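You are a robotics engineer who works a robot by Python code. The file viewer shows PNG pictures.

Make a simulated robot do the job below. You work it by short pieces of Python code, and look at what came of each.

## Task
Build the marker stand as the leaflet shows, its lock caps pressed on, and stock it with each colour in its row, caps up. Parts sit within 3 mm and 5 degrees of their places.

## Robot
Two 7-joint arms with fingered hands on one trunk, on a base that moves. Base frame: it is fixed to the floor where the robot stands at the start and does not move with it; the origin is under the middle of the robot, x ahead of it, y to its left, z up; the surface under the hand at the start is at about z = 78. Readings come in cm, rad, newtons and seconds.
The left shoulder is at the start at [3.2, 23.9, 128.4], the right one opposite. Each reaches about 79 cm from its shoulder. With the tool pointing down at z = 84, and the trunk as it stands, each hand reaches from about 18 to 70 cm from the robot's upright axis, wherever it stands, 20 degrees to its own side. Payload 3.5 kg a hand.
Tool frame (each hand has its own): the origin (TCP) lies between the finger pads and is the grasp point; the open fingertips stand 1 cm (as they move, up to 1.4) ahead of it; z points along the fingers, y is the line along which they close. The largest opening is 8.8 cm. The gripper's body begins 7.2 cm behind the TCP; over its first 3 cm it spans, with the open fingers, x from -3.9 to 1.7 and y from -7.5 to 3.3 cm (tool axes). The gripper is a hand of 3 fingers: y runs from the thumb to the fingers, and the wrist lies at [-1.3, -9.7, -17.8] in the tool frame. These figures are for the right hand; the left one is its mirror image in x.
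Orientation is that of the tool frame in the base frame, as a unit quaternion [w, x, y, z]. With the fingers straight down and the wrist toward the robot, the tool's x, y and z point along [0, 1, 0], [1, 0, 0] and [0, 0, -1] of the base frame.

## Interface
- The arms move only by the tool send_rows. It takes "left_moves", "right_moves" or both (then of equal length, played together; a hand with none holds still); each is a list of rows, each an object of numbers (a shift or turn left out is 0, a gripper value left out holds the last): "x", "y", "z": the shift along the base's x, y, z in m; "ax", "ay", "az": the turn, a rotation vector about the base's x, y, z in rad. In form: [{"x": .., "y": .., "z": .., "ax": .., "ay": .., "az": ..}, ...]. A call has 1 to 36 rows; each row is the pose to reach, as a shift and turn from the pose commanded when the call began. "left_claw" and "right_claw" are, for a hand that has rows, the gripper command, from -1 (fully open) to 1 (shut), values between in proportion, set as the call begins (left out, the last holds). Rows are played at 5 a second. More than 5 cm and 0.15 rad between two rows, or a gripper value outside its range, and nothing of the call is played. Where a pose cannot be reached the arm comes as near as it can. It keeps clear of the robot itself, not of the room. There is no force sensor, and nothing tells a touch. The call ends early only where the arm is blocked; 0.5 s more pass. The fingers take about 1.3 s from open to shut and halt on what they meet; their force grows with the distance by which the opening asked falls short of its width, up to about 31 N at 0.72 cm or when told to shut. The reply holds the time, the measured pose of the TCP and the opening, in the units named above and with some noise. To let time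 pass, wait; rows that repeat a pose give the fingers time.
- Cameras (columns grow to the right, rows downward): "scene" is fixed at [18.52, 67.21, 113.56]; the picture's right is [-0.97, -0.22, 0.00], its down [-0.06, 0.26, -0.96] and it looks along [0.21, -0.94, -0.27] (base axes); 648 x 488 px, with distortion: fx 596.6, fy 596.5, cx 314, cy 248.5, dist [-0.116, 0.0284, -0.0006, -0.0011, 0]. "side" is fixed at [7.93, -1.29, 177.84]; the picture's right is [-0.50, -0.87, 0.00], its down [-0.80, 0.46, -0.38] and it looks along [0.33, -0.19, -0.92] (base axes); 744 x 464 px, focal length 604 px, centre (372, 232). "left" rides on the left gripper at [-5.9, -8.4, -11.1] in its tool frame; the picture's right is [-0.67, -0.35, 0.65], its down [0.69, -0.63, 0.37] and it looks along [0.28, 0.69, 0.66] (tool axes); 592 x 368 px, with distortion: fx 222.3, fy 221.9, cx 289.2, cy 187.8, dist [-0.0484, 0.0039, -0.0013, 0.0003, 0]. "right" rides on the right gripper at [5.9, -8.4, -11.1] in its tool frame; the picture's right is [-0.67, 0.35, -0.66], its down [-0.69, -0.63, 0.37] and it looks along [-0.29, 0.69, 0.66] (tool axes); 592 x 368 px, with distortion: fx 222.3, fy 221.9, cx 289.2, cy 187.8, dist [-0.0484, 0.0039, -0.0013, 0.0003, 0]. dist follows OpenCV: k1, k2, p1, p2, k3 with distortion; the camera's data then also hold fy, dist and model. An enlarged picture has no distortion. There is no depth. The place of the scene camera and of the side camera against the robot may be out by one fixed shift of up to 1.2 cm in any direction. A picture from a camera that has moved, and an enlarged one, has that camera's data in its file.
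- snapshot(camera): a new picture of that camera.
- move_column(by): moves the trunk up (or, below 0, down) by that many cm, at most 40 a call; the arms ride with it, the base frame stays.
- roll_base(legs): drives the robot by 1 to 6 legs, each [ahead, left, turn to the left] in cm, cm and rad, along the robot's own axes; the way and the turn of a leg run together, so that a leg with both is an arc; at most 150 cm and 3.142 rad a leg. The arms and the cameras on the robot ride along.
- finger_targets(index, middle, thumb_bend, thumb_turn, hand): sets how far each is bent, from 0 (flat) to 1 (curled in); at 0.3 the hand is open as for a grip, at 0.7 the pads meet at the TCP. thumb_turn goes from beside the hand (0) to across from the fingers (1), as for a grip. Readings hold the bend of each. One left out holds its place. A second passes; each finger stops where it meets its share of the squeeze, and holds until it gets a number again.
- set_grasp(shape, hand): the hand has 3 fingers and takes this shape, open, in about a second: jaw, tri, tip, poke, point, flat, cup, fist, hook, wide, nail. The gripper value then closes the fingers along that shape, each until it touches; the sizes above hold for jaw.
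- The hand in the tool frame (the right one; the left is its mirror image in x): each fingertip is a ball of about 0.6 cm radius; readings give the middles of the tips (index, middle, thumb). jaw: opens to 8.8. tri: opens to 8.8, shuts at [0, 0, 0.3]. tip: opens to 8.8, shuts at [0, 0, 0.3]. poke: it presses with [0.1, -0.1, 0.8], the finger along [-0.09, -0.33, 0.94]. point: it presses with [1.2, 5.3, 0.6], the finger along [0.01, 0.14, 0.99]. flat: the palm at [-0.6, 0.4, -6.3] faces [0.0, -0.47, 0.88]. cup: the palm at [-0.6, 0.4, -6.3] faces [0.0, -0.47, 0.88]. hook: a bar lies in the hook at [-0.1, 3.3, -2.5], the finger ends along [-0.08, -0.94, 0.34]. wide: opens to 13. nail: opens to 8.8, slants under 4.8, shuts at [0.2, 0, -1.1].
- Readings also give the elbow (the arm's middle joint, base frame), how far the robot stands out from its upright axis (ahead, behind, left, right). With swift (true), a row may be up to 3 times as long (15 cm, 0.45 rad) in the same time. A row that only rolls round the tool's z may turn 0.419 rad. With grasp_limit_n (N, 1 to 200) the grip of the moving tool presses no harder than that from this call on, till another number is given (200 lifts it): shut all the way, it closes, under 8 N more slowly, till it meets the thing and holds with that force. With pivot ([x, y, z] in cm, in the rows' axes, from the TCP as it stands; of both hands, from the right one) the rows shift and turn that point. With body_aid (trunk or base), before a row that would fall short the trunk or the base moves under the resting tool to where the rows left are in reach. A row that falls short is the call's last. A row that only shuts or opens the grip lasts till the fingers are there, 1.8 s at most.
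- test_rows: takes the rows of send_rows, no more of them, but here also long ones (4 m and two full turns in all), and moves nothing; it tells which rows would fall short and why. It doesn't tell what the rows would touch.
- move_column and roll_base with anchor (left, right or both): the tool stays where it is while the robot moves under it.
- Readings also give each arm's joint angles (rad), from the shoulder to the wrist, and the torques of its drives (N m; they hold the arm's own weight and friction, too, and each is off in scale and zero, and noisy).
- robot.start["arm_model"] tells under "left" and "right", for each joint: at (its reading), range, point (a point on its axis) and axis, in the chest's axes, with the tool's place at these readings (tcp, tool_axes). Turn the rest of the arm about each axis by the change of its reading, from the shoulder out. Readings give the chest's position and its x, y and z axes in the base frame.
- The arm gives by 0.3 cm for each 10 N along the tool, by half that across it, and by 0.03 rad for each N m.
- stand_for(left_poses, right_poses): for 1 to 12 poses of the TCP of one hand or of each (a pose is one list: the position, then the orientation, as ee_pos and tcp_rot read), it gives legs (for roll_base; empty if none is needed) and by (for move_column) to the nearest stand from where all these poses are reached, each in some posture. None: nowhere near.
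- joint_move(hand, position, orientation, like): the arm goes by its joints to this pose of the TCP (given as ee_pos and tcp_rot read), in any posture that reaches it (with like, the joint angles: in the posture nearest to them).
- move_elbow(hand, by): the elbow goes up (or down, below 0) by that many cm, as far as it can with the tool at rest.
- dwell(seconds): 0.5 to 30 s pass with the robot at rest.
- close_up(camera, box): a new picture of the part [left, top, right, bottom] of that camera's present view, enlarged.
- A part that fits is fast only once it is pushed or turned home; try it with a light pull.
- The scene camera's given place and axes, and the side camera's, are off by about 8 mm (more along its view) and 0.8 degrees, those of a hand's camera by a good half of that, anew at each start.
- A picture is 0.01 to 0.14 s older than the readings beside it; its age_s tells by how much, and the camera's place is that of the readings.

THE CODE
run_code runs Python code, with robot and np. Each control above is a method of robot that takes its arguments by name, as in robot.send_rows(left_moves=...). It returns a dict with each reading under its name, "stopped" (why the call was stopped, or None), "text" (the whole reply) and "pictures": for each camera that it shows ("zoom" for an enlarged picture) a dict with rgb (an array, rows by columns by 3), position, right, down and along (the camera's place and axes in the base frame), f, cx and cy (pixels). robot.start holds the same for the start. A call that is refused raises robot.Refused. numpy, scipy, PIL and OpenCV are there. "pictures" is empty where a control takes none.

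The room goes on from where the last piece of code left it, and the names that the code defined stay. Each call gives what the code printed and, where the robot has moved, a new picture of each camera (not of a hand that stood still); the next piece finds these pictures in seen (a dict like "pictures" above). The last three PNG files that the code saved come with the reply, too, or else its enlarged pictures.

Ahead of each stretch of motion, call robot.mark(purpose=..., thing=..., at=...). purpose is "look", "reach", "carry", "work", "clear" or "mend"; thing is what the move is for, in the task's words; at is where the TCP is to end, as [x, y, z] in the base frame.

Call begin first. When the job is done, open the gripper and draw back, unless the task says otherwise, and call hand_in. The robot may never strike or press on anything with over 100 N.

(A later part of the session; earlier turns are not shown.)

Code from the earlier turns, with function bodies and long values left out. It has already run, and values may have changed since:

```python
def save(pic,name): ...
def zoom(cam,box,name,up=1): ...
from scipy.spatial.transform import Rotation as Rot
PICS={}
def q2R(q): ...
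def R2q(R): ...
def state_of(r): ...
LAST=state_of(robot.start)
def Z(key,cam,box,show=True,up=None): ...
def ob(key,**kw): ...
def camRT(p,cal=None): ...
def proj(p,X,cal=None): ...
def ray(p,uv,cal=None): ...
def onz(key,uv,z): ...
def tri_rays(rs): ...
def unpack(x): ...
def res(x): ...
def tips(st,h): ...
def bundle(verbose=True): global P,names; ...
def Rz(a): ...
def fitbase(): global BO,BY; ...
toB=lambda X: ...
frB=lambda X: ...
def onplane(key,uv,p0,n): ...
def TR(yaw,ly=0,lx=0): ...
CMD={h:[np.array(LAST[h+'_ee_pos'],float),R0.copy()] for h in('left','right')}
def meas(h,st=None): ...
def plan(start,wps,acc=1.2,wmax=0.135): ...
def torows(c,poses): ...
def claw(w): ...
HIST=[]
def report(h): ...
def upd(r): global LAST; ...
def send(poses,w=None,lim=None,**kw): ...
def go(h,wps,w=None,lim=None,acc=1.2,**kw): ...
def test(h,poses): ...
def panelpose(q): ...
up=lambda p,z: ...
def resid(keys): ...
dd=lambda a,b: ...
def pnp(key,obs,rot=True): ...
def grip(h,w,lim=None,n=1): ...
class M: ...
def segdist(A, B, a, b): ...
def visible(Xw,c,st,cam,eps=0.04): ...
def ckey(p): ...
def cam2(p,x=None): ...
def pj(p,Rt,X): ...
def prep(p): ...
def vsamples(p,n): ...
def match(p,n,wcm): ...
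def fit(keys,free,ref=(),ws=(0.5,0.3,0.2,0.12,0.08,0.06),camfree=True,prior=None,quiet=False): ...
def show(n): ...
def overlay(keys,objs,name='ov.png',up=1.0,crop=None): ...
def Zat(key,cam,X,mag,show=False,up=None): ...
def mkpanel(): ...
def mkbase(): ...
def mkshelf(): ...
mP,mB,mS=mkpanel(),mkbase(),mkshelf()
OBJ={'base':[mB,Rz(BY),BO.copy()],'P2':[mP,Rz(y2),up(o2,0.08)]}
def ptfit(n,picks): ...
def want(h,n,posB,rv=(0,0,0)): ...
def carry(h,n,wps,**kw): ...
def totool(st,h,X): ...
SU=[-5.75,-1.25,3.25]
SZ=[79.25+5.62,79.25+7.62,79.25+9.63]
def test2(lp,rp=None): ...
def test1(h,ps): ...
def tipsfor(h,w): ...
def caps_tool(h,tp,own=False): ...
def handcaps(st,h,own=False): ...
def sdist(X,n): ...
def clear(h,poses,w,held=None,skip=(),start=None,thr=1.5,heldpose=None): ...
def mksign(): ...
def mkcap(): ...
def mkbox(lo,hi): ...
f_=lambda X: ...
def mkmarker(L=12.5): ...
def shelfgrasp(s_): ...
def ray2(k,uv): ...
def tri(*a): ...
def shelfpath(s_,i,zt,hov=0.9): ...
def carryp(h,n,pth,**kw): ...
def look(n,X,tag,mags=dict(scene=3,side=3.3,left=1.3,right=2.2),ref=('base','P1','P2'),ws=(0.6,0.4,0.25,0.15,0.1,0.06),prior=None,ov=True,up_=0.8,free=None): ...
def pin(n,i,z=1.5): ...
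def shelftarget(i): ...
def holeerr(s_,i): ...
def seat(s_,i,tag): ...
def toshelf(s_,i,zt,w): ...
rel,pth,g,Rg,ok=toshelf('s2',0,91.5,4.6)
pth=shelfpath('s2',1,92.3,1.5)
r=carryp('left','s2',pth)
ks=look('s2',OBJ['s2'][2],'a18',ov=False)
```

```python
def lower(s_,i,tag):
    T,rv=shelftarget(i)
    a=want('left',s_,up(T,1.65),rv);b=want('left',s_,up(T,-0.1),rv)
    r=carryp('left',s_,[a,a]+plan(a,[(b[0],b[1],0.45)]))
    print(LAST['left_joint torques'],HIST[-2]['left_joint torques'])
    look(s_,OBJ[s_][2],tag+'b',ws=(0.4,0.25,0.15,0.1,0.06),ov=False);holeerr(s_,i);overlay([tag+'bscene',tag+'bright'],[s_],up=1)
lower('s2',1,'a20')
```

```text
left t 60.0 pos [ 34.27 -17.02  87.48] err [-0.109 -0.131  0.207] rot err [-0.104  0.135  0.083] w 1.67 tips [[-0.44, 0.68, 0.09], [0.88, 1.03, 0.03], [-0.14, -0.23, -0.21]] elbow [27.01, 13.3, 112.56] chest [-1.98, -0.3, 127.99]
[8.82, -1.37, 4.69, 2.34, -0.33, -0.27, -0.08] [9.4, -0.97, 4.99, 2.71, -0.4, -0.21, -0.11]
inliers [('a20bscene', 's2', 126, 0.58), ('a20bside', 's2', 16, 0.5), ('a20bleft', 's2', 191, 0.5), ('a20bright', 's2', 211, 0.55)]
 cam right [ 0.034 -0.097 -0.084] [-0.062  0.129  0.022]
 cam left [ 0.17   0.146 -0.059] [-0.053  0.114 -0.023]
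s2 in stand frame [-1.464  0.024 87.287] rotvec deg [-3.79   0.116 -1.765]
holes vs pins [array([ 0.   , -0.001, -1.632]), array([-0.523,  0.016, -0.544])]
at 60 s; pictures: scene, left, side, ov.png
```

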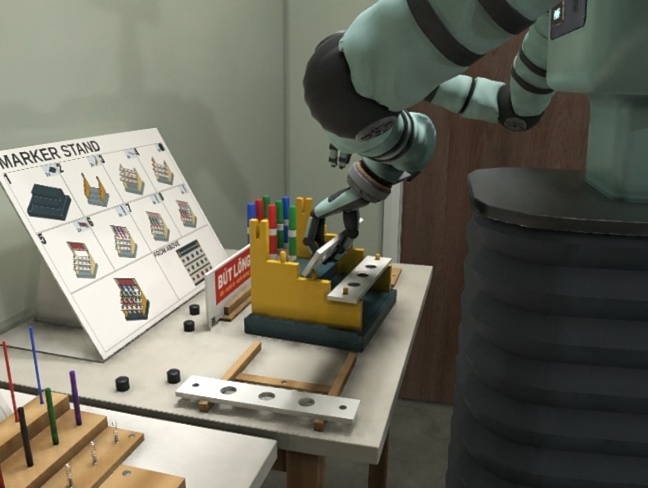

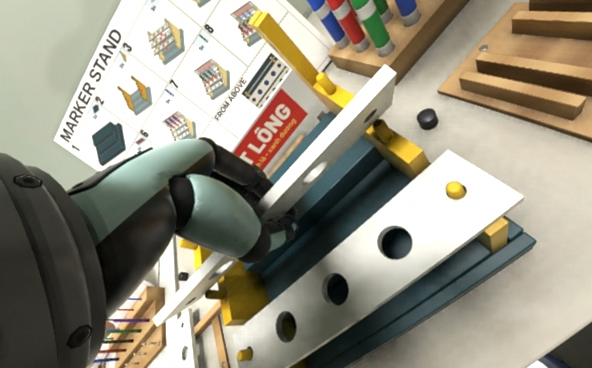

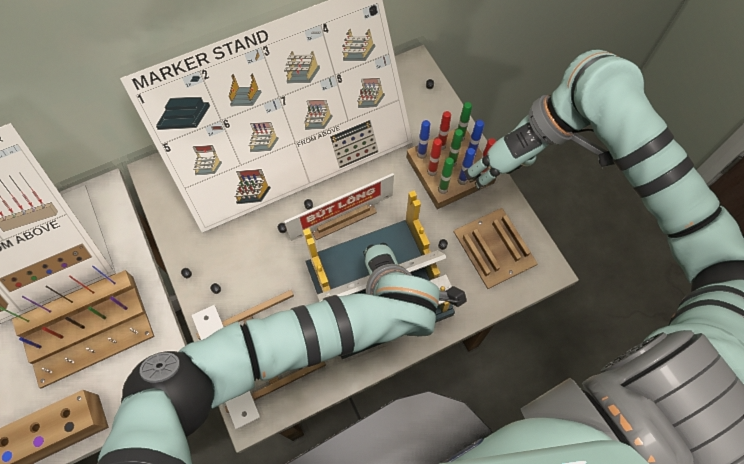

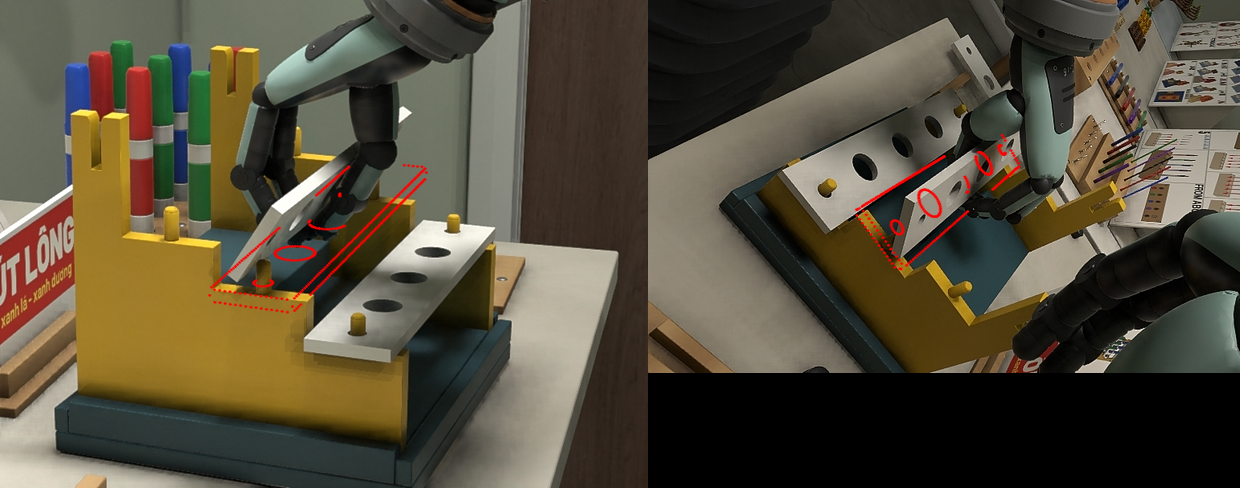

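```python
X=frB([-1.25,0,88]);Zat('C21','scene',X,4.2,True);Zat('R21','right',X,2.8,True);Zat('L21','left',X,1.25,True);Zat('S21','side',X,3.5)
print(LAST['left_bend'])
```

```text
[0.71, 0.69, 0.65, 1.0]
at 60 s; pictures: C21.png, R21.png, L21.png
```

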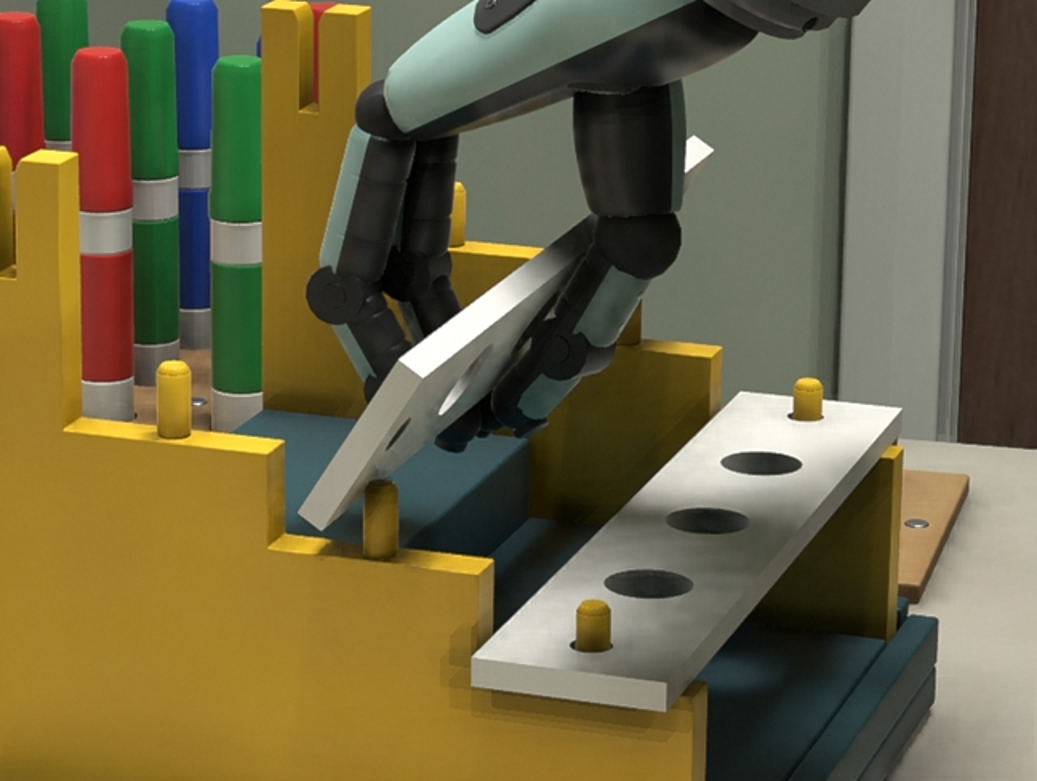

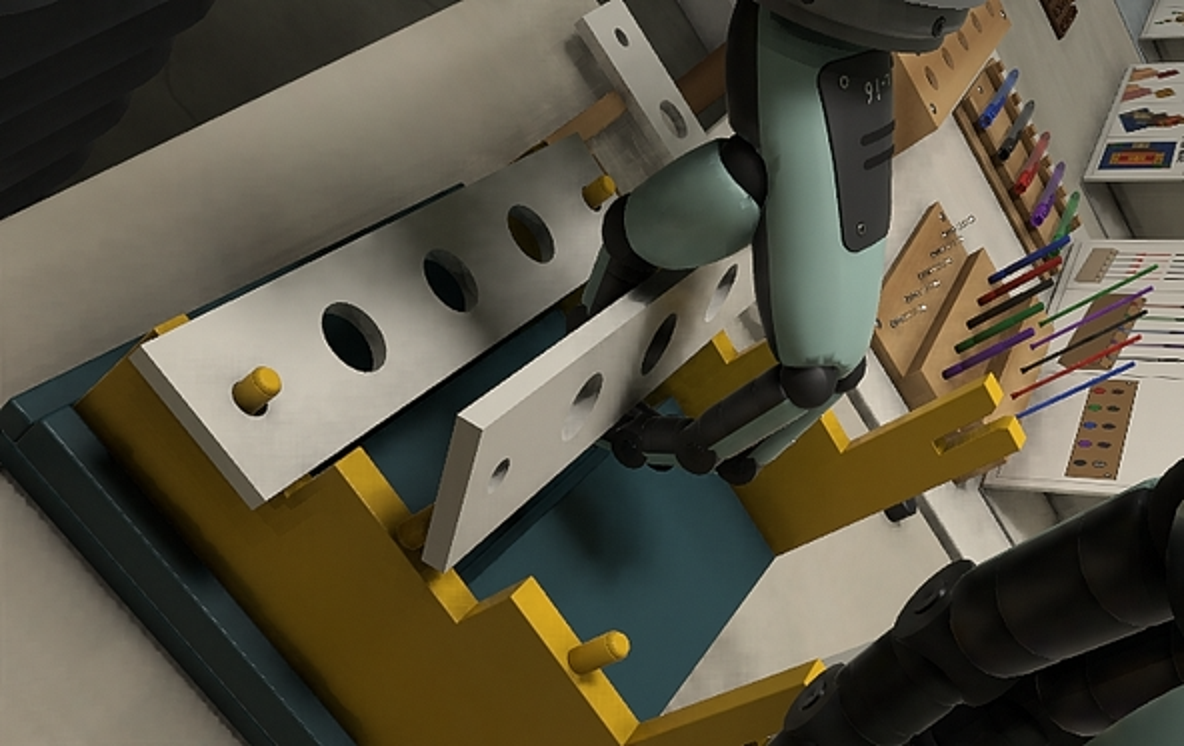

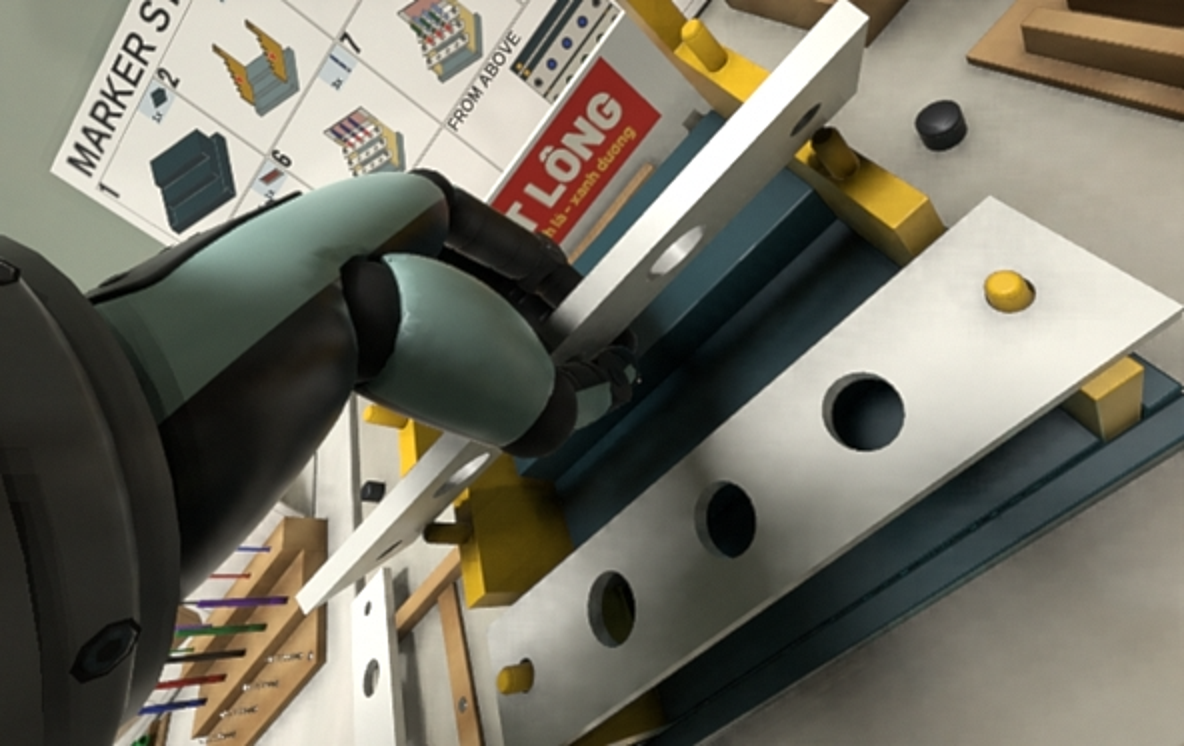

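```python
fit(['R21','L21'],[],['base','P1','P2','s3'],ws=(0.3,0.2,0.12,0.08))
OBJ['s2']=[mS,Rz(BY)@Rot.from_euler('y',1.0).as_matrix(),frB([-1.25,0,89])]
ptfit('s2',[('C21',(-2,10,.6),(398,359)),('C21',(-2,10,0),(420,378)),('C21',(2,10,.6),(298,513)),('C21',(2,10,0),(321,531)),('R21',(-2,-10,0),(457,415)),('R21',(-2,-10,.6),(483,431)),('R21',(2,-10,0),(422,560)),('R21',(2,-10,.6),(444,573)),('L21',(-2,-10,0),(868,15)),('L21',(-2,10,0),(305,614))])
fit(['C21','R21','L21','S21'],['s2'],['base','P1','P2','s3'],ws=(0.15,0.1,0.06))
m,R,t=OBJ['s2']
for v in(8.5,0,-8.5): print(v,'back-bottom',toB(t+R@[2,v,0]),'back-top',toB(t+R@[2,v,.6]),'hole bottom',toB(t+R@[0,v,0]),'front-bottom',toB(t+R@[-2,v,0]))
print('pins',toB(pin('P1',1)),toB(pin('P2',1)))
for n in('P1','P2'): print(n,((pin(n,1)-t)@R), sdist(m.X@R.T+t,n).min())
Tc=CMD['left'][0]+np.array(LAST['left_fingertips'])@CMD['left'][1].T
print('tips stand',toB(Tc),'tips shelf',(Tc-t)@R)
fit(['C21','R21','S21'],['P1','P2','s3'],['base'],ws=(0.15,0.1,0.06))
overlay(['C21','R21'],['s2','P1','P2'],up=1.2)
```

```text
inliers []
 cam left [0.243 0.148 0.02 ] [-0.044  0.346 -0.065]
 cam right [ 0.034 -0.066 -0.129] [-0.042  0.128 -0.016]
rms 0.5227763652843225
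s2 in stand frame [-1.736  0.258 89.667] rotvec deg [-0.598 58.165 -1.044]
inliers [('C21', 's2', 156, 0.97), ('R21', 's2', 345, 0.98), ('L21', 's2', 193, 0.98), ('S21', 's2', 74, 1.0)]
 cam right [ 0.013 -0.068 -0.137] [-0.031  0.097 -0.035]
 cam left [0.228 0.175 0.027] [-0.145  0.29  -0.078]
s2 in stand frame [-1.747  0.253 89.67 ] rotvec deg [-0.532 57.771 -0.977]
8.5 back-bottom [-0.595  8.715 87.846] back-top [-0.088  8.715 88.165] hole bottom [-1.662  8.752 89.537] front-bottom [-2.728  8.789 91.229]
0 back-bottom [-0.68   0.216 87.979] back-top [-0.173  0.216 88.299] hole bottom [-1.747  0.253 89.67 ] front-bottom [-2.813  0.291 91.362]
-8.5 back-bottom [-0.765 -8.282 88.112] back-top [-0.258 -8.282 88.432] hole bottom [-1.832 -8.245 89.804] front-bottom [-2.898 -8.208 91.495]
pins [-1.203  8.502 88.356] [-1.202 -8.469 88.392]
P1 [ 1.248  8.273 -0.242] 0.27230750423674094
P2 [ 1.533 -8.695 -0.22 ] 0.10420049549092492
tips stand [[-0.334 -0.447 87.181]
 [ 0.028  0.868 87.265]
 [-1.243 -0.144 87.48 ]] tips shelf [[ 2.872 -0.647 -0.133]
 [ 2.969  0.67   0.218]
 [ 2.129 -0.358 -0.743]]
inliers [('C21', 'P1', 282, 0.93), ('C21', 'P2', 224, 0.98), ('C21', 's3', 448, 0.98), ('C21', 'base', 186, 0.47), ('R21', 'P1', 203, 0.94), ('R21', 'P2', 251, 0.97), ('R21', 's3', 396, 0.99), ('S21', 'P1', 250, 0.9), ('S21', 'P2', 148, 0.99), ('S21', 's3', 4, 1.0)]
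 cam right [ 0.025 -0.067 -0.108] [-0.067  0.1   -0.001]
P1 in stand frame [ 0.033  8.5   79.237] rotvec deg [0.011 0.111 0.345]
P2 in stand frame [ 0.037 -8.498 79.288] rotvec deg [-0.135  0.032 -0.073]
s3 in stand frame [-5.654 -0.048 84.898] rotvec deg [-0.189 -0.455  0.04 ]
at 60 s; pictures: ov.png
```

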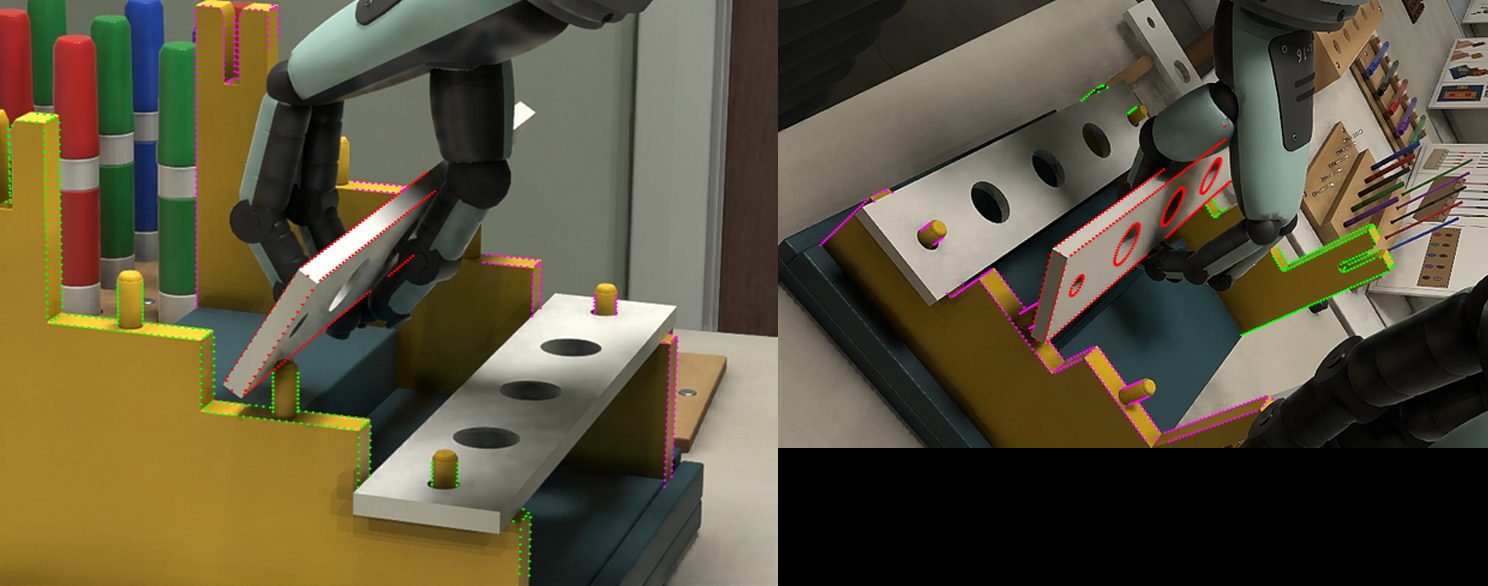

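```python
c=CMD['left'][0].copy();Rc=CMD['left'][1];dB=lambda u,v,z:Rz(BY)@np.array([u,v,z],float)
e=c+dB(1.0,-0.25,-1.1)
robot.mark(purpose='mend',thing='second shelf',at=[float(x) for x in e])
r=carry('left','s2',[(c+dB(0.45,-0.25,-0.3),None,0.25,0.2),(e,None,0.25)])
X=frB([-1.25,0,88]);Zat('C22','scene',X,4.2);Zat('R22','right',X,2.8);Zat('L22','left',X,1.25);Zat('S22','side',X,3.5)
fit(['C22','R22','L22','S22'],['s2'],['base','P1','P2','s3'],ws=(0.5,0.3,0.15,0.1,0.06))
def shelfstate():
    m,R,t=OBJ['s2']
    for v in(8.5,-8.5): print(v,'back-bottom',toB(t+R@[2,v,0]),'hole bottom',toB(t+R@[0,v,0]),'front-top',toB(t+R@[-2,v,.6]))
    for n in('P1','P2'): print(n,((pin(n,1)-t)@R))
    Tc=CMD['left'][0]+np.array(LAST['left_fingertips'])@CMD['left'][1].T
    print('tips stand',toB(Tc),'tips shelf',(Tc-t)@R)
shelfstate();overlay(['C22','R22'],['s2'],up=1.2)
```

```text
left t 61.8 pos [ 35.2  -17.15  86.33] err [-0.135  0.126  0.157] rot err [-0.104  0.135  0.083] w 0.51 tips [[-0.4, 0.69, 0.22], [0.94, 0.12, 0.16], [-0.1, 0.06, -0.12]] elbow [26.27, 13.1, 112.34] chest [-1.95, -0.31, 127.99]
inliers [('C22', 's2', 75, 0.49), ('C22', 'base', 163, 0.36), ('R22', 's2', 212, 0.57), ('L22', 's2', 121, 0.58), ('S22', 's2', 57, 0.44)]
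 cam left [ 0.194  0.198 -0.278] [-0.202  0.138 -0.028]
 cam right [ 0.039 -0.06  -0.099] [-0.098  0.127  0.004]
s2 in stand frame [-0.693 -0.377 88.651] rotvec deg [ 0.174 54.435 -0.492]
8.5 back-bottom [ 0.544  8.11  87.014] hole bottom [-0.619  8.122 88.641] front-top [-1.294  8.131 90.617]
-8.5 back-bottom [ 0.397 -8.889 87.034] hole bottom [-0.766 -8.877 88.661] front-top [-1.442 -8.869 90.637]
P1 [-0.111  8.864 -0.639]
P2 [-0.053 -8.102 -0.509]
tips stand [[ 0.677 -0.655 85.951]
 [ 0.119  0.689 86.03 ]
 [ 0.048 -0.355 86.292]] tips shelf [[ 2.994 -0.263 -0.454]
 [ 2.598  1.076 -0.871]
 [ 2.349  0.031 -0.77 ]]
at 62 s; pictures: scene, left, side, ov.png
```

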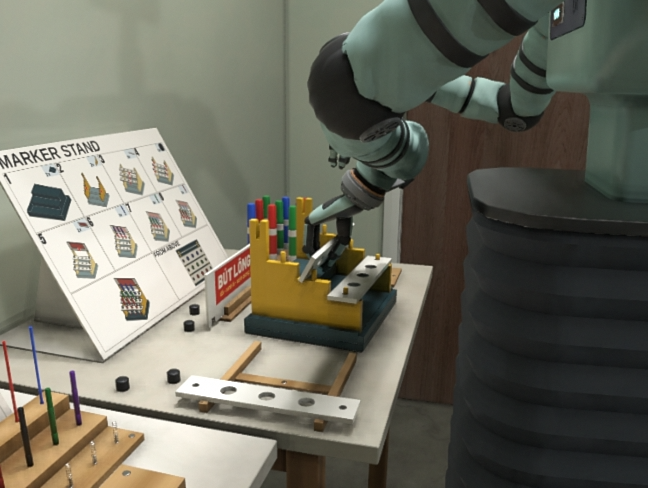

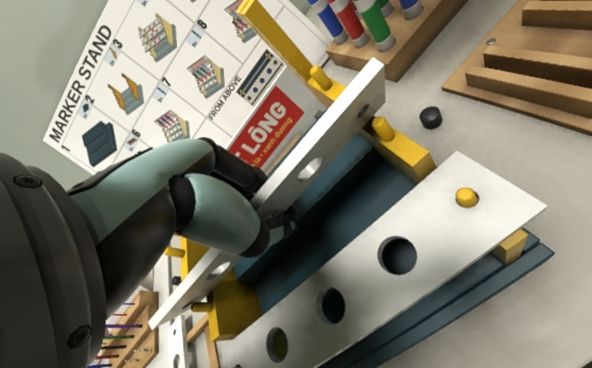

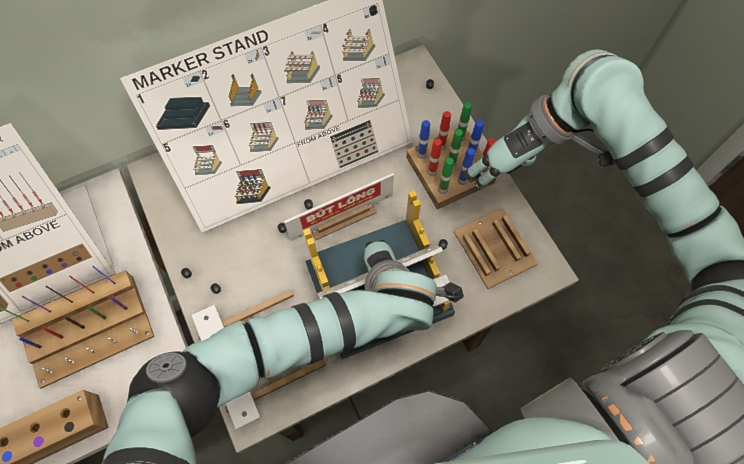

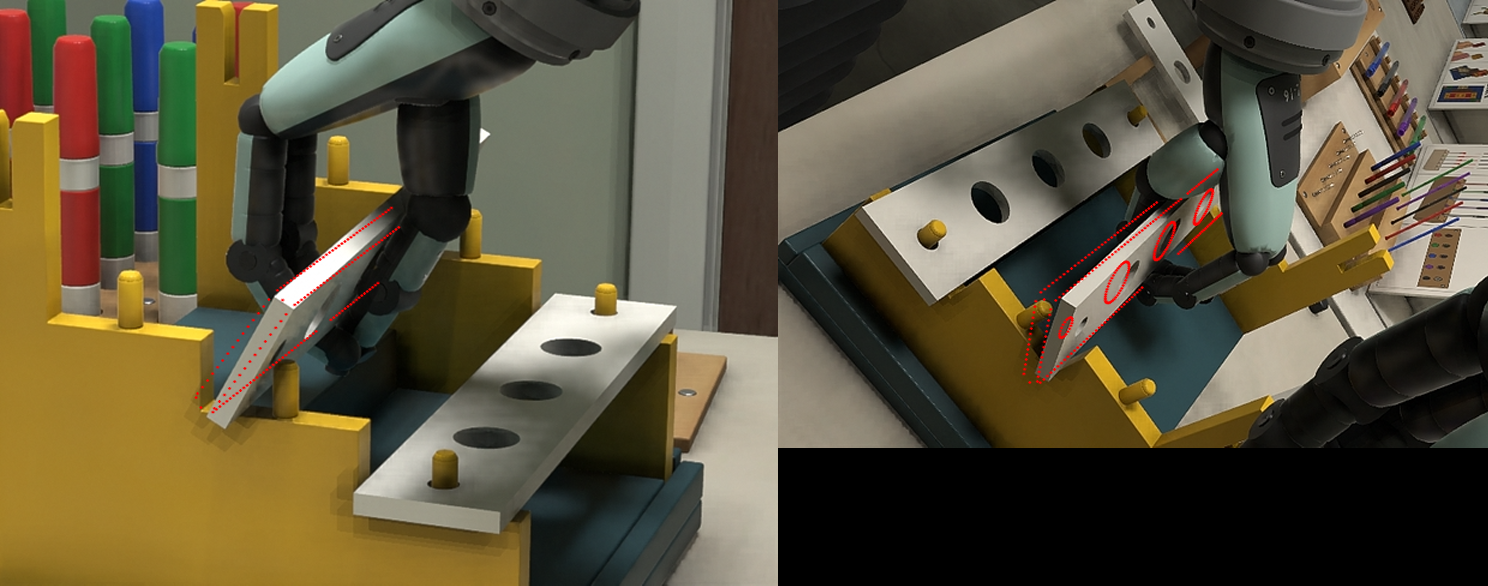

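```python
a,b=1.6/1.2,2/1.2
ptfit('s2',[('C22',(-2,10,.6),(276*a,294*a)),('C22',(-2,10,0),(292*a,308*a)),('C22',(2,10,.6),(208*a,416*a)),('C22',(2,10,0),(224*a,429*a)),('R22',(-2,-10,0),(282*b,295*b)),('R22',(-2,-10,.6),(298*b,306*b)),('R22',(2,-10,0),(258*b,372*b)),('R22',(2,-10,.6),(272*b,380*b))])
fit(['C22','R22','L22','S22'],['s2'],['base','P1','P2','s3'],ws=(0.15,0.1,0.06))
shelfstate();overlay(['C22','L22'],['s2'],up=1.2);print(LAST['left_bend'])
```

```text
rms 0.9160958448673314
s2 in stand frame [-0.789  0.257 88.775] rotvec deg [-1.398 61.336  1.375]
inliers [('C22', 's2', 152, 0.95), ('C22', 'base', 163, 0.36), ('R22', 's2', 336, 0.97), ('L22', 's2', 185, 0.98), ('S22', 's2', 81, 0.99)]
 cam left [ 0.199  0.208 -0.262] [-0.239  0.17  -0.04 ]
 cam right [ 0.035 -0.065 -0.115] [-0.077  0.122 -0.   ]
s2 in stand frame [-0.743  0.115 88.758] rotvec deg [-1.633 61.423  1.219]
8.5 back-bottom [-0.053  8.617 86.891] hole bottom [-1.009  8.61  88.648] front-top [-1.439  8.623 90.691]
-8.5 back-bottom [ 0.479 -8.373 87.112] hole bottom [-0.477 -8.381 88.869] front-top [-0.907 -8.367 90.912]
P1 [ 0.162  8.391 -0.309]
P2 [ 0.055 -8.565 -0.865]
tips stand [[ 0.677 -0.655 85.951]
 [ 0.119  0.689 86.03 ]
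 [ 0.048 -0.355 86.292]] tips shelf [[ 3.142 -0.778 -0.121]
 [ 2.811  0.582 -0.528]
 [ 2.542 -0.462 -0.501]]
[0.71, 0.72, 0.72, 1.0]
at 62 s; pictures: ov.png
```

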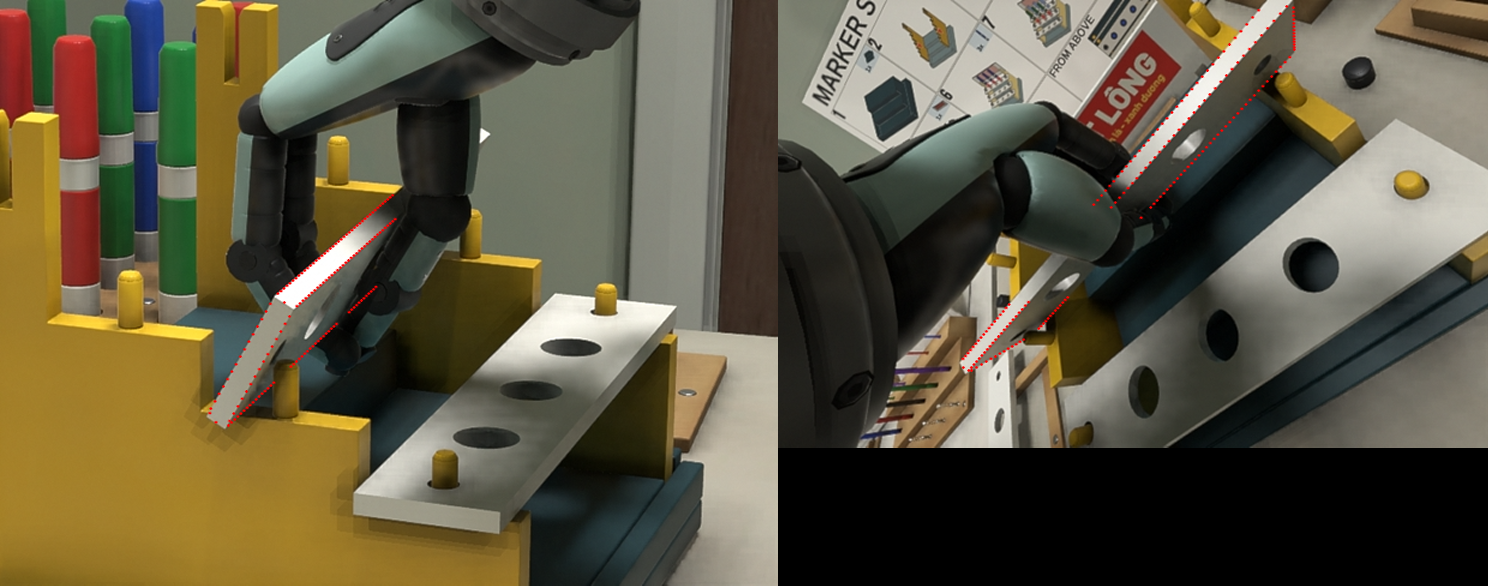

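```python
c=CMD['left'][0].copy();Rc=CMD['left'][1]
robot.mark(purpose='mend',thing='second shelf',at=[float(x) for x in c+dB(-1,0,0.6)])
r=send({'left':[(c+dB(0,-0.05,0),Rc),(c+dB(0,-0.08,0),Rc)]},{'left':1.2})
r=send({'left':[(c+dB(-0.1,-0.08,0.05),Rc),(c+dB(-0.2,-0.08,0.1),Rc)]},{'left':2.4})
X=frB([-1.25,0,88]);Zat('C23','scene',X,4.2,True);Zat('R23','right',X,2.8,True);Zat('L23','left',X,1.25,True);Zat('S23','side',X,3.5)
```

```text
left t 63.1 pos [ 35.2  -17.52  86.31] err [-0.124 -0.165  0.137] rot err [-0.104  0.135  0.083] w 0.88 tips [[-0.47, 0.8, 0.19], [0.94, 0.48, 0.2], [-0.12, -0.24, -0.04]] elbow [26.57, 12.99, 112.48] chest [-1.95, -0.31, 127.99]
left t 64.0 pos [ 34.99 -17.32  86.44] err [-0.136  0.007  0.167] rot err [-0.104  0.135  0.083] w 2.12 tips [[-0.55, 1.84, 0.3], [0.92, 1.8, 0.37], [0.03, -1.83, 0.3]] elbow [26.57, 12.99, 112.48] chest [-1.96, -0.31, 127.99]
at 64 s; pictures: scene, left, side, C23.png, R23.png, L23.png
```

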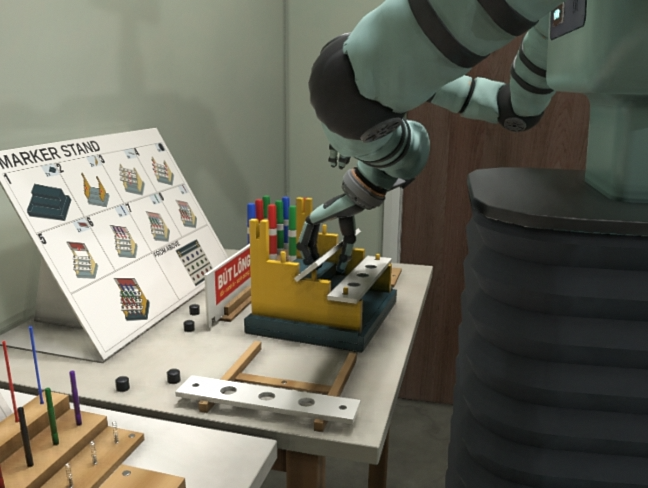

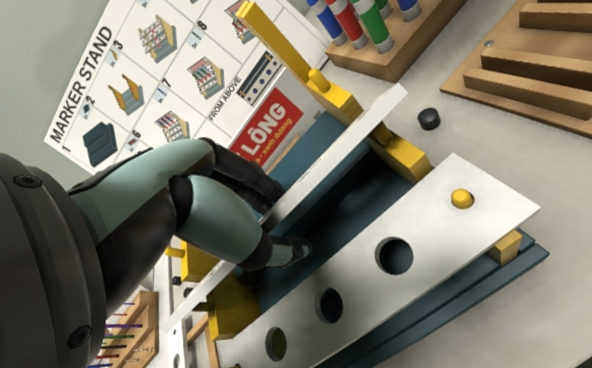

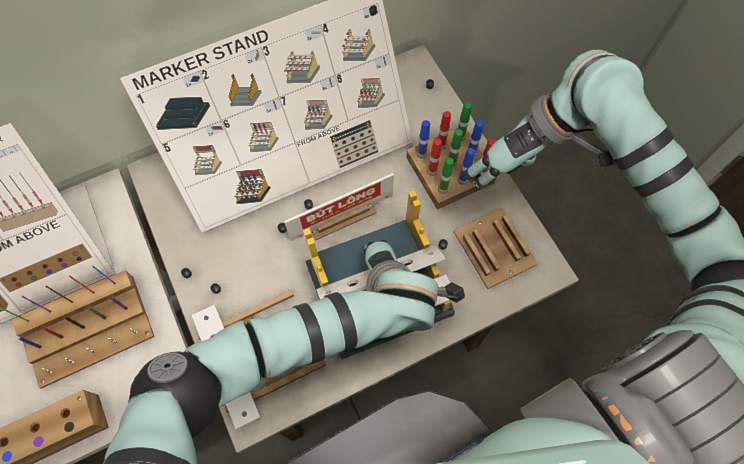

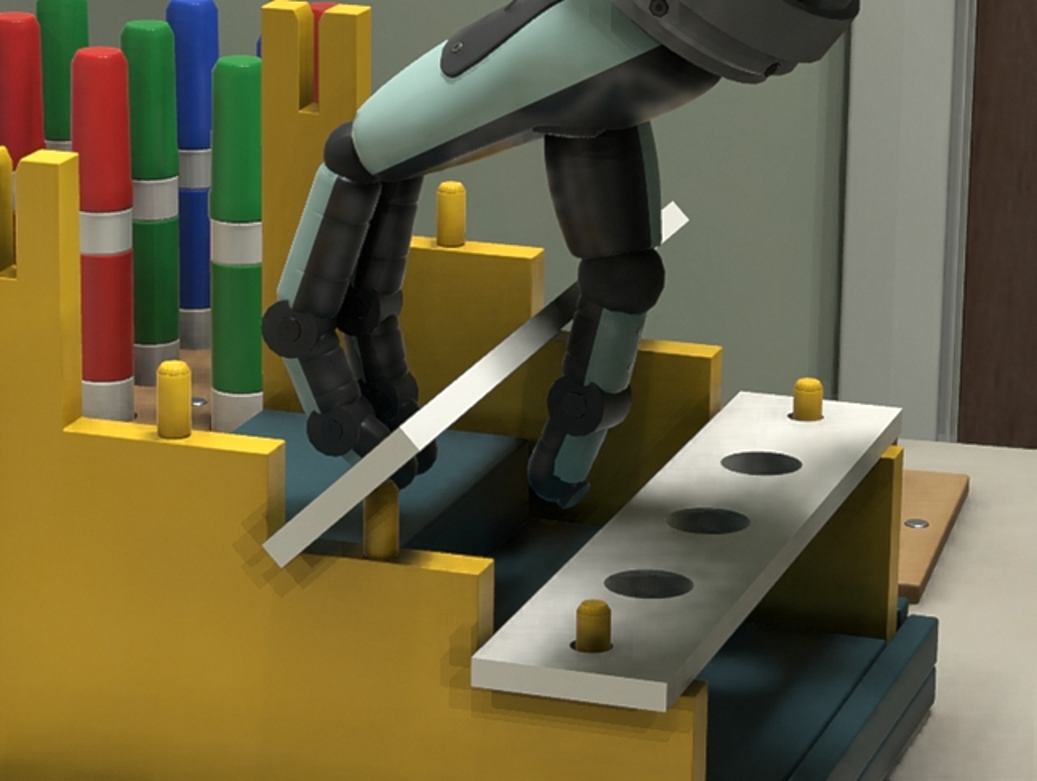

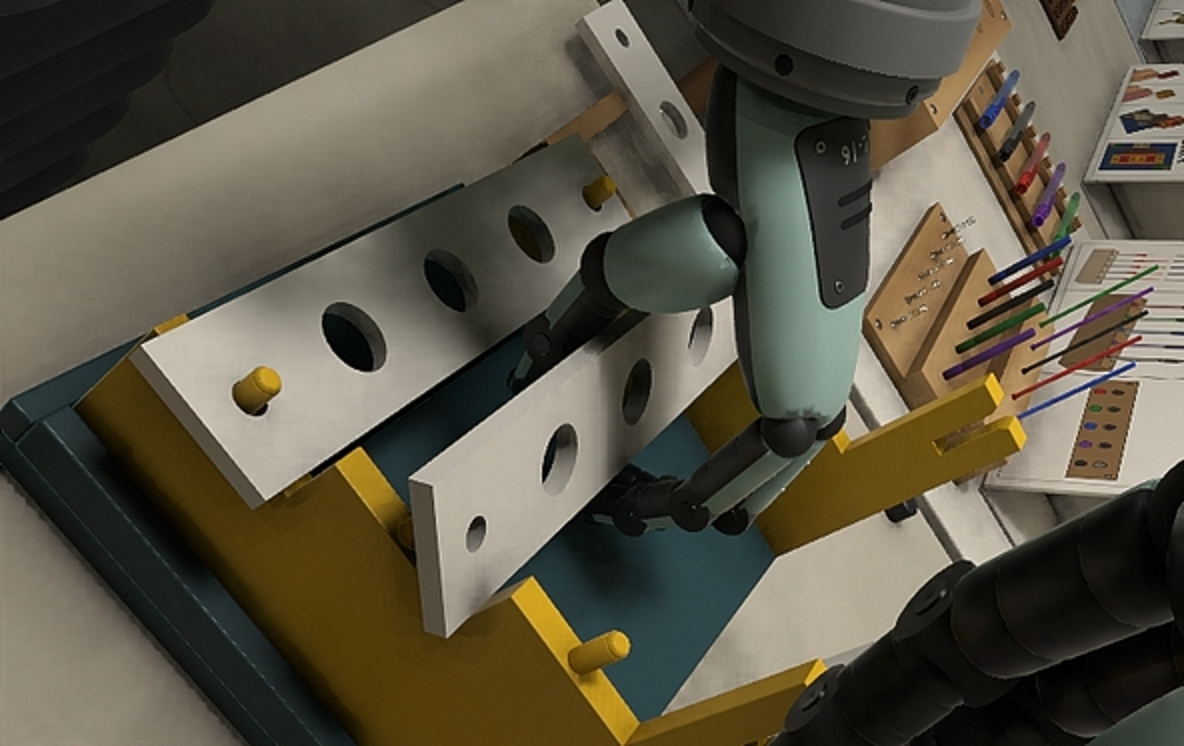

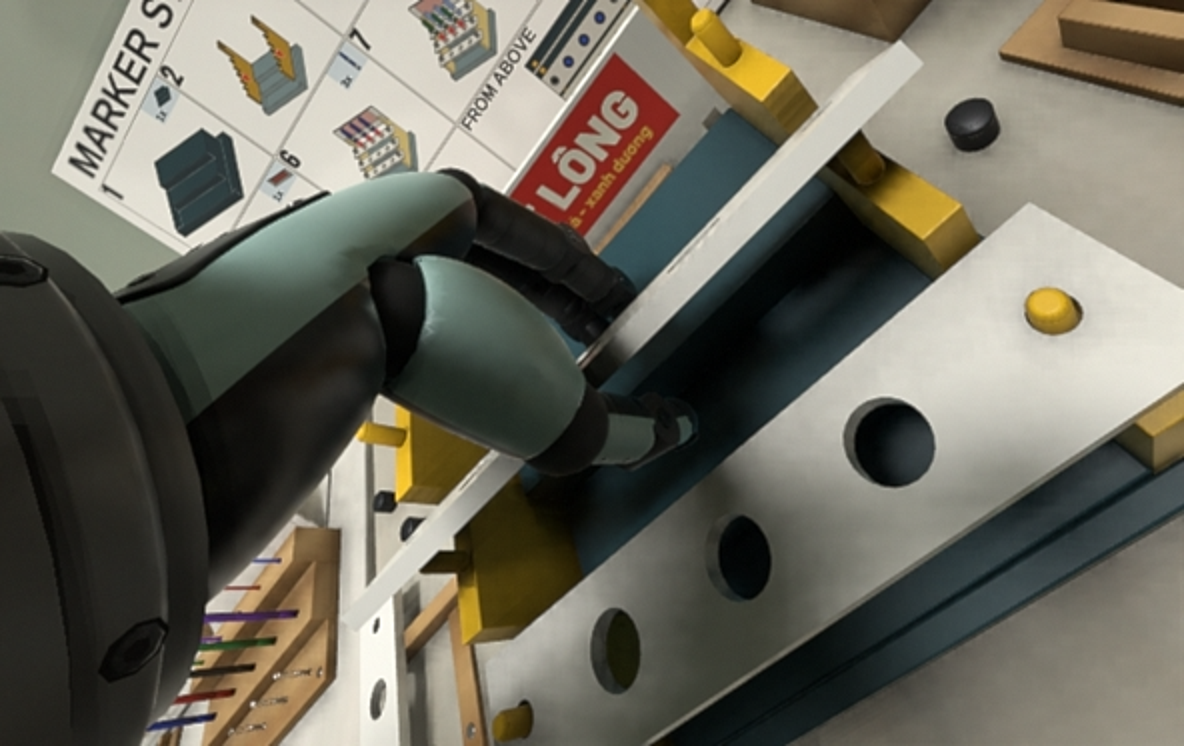

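```python
ptfit('s2',[('C23',(-2,10,.6),(398,428)),('C23',(-2,10,0),(416,451)),('C23',(2,10,.6),(263,545)),('C23',(2,10,0),(281,567)),('R23',(-2,-10,0),(409,478)),('R23',(-2,-10,.6),(432,485)),('R23',(2,-10,0),(425,630)),('R23',(2,-10,.6),(446,638)),('L23',(-2,-10,0),(922,63)),('L23',(-2,-10,.6),(901,40))])
fit(['C23','R23','L23','S23'],['s2'],['base','P1','P2','s3'],ws=(0.15,0.1,0.06))
shelfstate()
```

```text
rms 1.2643404328333567
s2 in stand frame [-1.001 -0.075 88.259] rotvec deg [-0.403 42.442  0.102]
inliers [('C23', 's2', 273, 0.51), ('C23', 'base', 178, 0.3), ('R23', 's2', 325, 0.98), ('L23', 's2', 291, 0.74), ('S23', 's2', 64, 1.0)]
 cam left [ 0.051  0.204 -0.009] [-0.221  0.161  0.067]
 cam right [ 0.014 -0.076 -0.123] [-0.062  0.1   -0.018]
s2 in stand frame [-0.873  0.047 88.222] rotvec deg [-0.058 40.308 -0.105]
8.5 back-bottom [ 0.664  8.543 86.915] hole bottom [-0.861  8.547 88.209] front-top [-1.998  8.552 89.96 ]
-8.5 back-bottom [ 0.641 -8.457 86.941] hole bottom [-0.884 -8.453 88.235] front-top [-2.021 -8.448 89.986]
P1 [-0.356  8.443 -0.104]
P2 [-0.359 -8.523 -0.078]
tips stand [[ 1.626 -0.895 85.977]
 [ 1.6    0.576 85.931]
 [-2.038 -0.28  85.962]] tips shelf [[ 3.36  -0.935 -0.096]
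 [ 3.367  0.536 -0.147]
 [ 0.574 -0.326 -2.478]]
at 64 s; pictures: none, as the robot has not moved
```

```python
Rc=CMD['left'][1];c=CMD['left'][0].copy();cb=toB(c);print(cb)
r=go('left',[(c+dB(0,0.1,0.95),None,0.5)])
c=CMD['left'][0].copy()
r=go('left',[(c+dB(-1.0,0,0),None,0.35)],w=5.0)
Tc=toB(CMD['left'][0]+np.array(LAST['left_fingertips'])@CMD['left'][1].T);print(Tc)
du=1.12-Tc[:2,0].mean();dz=86.95-Tc[:2,2].mean();print(du,dz)
c=CMD['left'][0].copy()
r=go('left',[(c+dB(du,0,dz),None,0.25)])
Zat('C24','scene',X,4.2,True);Zat('R24','right',X,2.8,True);Zat('L24','left',X,1.25);Zat('S24','side',X,3.5)
```

```text
[-0.211 -0.333 86.273]
left t 65.3 pos [ 34.98 -17.34  87.42] err [-0.16  -0.112  0.197] rot err [-0.191  0.06   0.082] w 2.12 tips [[-0.52, 1.83, 0.37], [0.92, 1.8, 0.37], [0.0, -1.89, 0.35]] elbow [27.05, 12.86, 112.78] chest [-1.93, -0.29, 127.86]
left t 66.5 pos [ 33.97 -17.18  87.29] err [-0.179 -0.091  0.067] rot err [-0.19   0.061 -0.079] w 5.1 tips [[-0.5, 3.02, 0.4], [1.04, 3.16, 0.31], [-0.04, -3.22, 0.27]] elbow [26.98, 13.25, 112.42] chest [-1.94, -0.29, 127.86]
[[ 1.807 -0.754 86.835]
 [ 1.961  0.782 86.952]
 [-4.429 -0.238 86.931]]
-0.7641214214384915 0.05644286469122051
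left t 68.3 pos [ 33.27 -16.86  87.27] err [-0.123  0.123 -0.01 ] rot err [-0.19   0.061 -0.079] w 5.28 tips [[-0.57, 3.2, 0.39], [0.86, 3.26, 0.38], [0.05, -3.21, 0.25]] elbow [26.89, 13.43, 112.24] chest [-1.91, -0.3, 127.87]
at 68 s; pictures: scene, left, side, C24.png, R24.png
```

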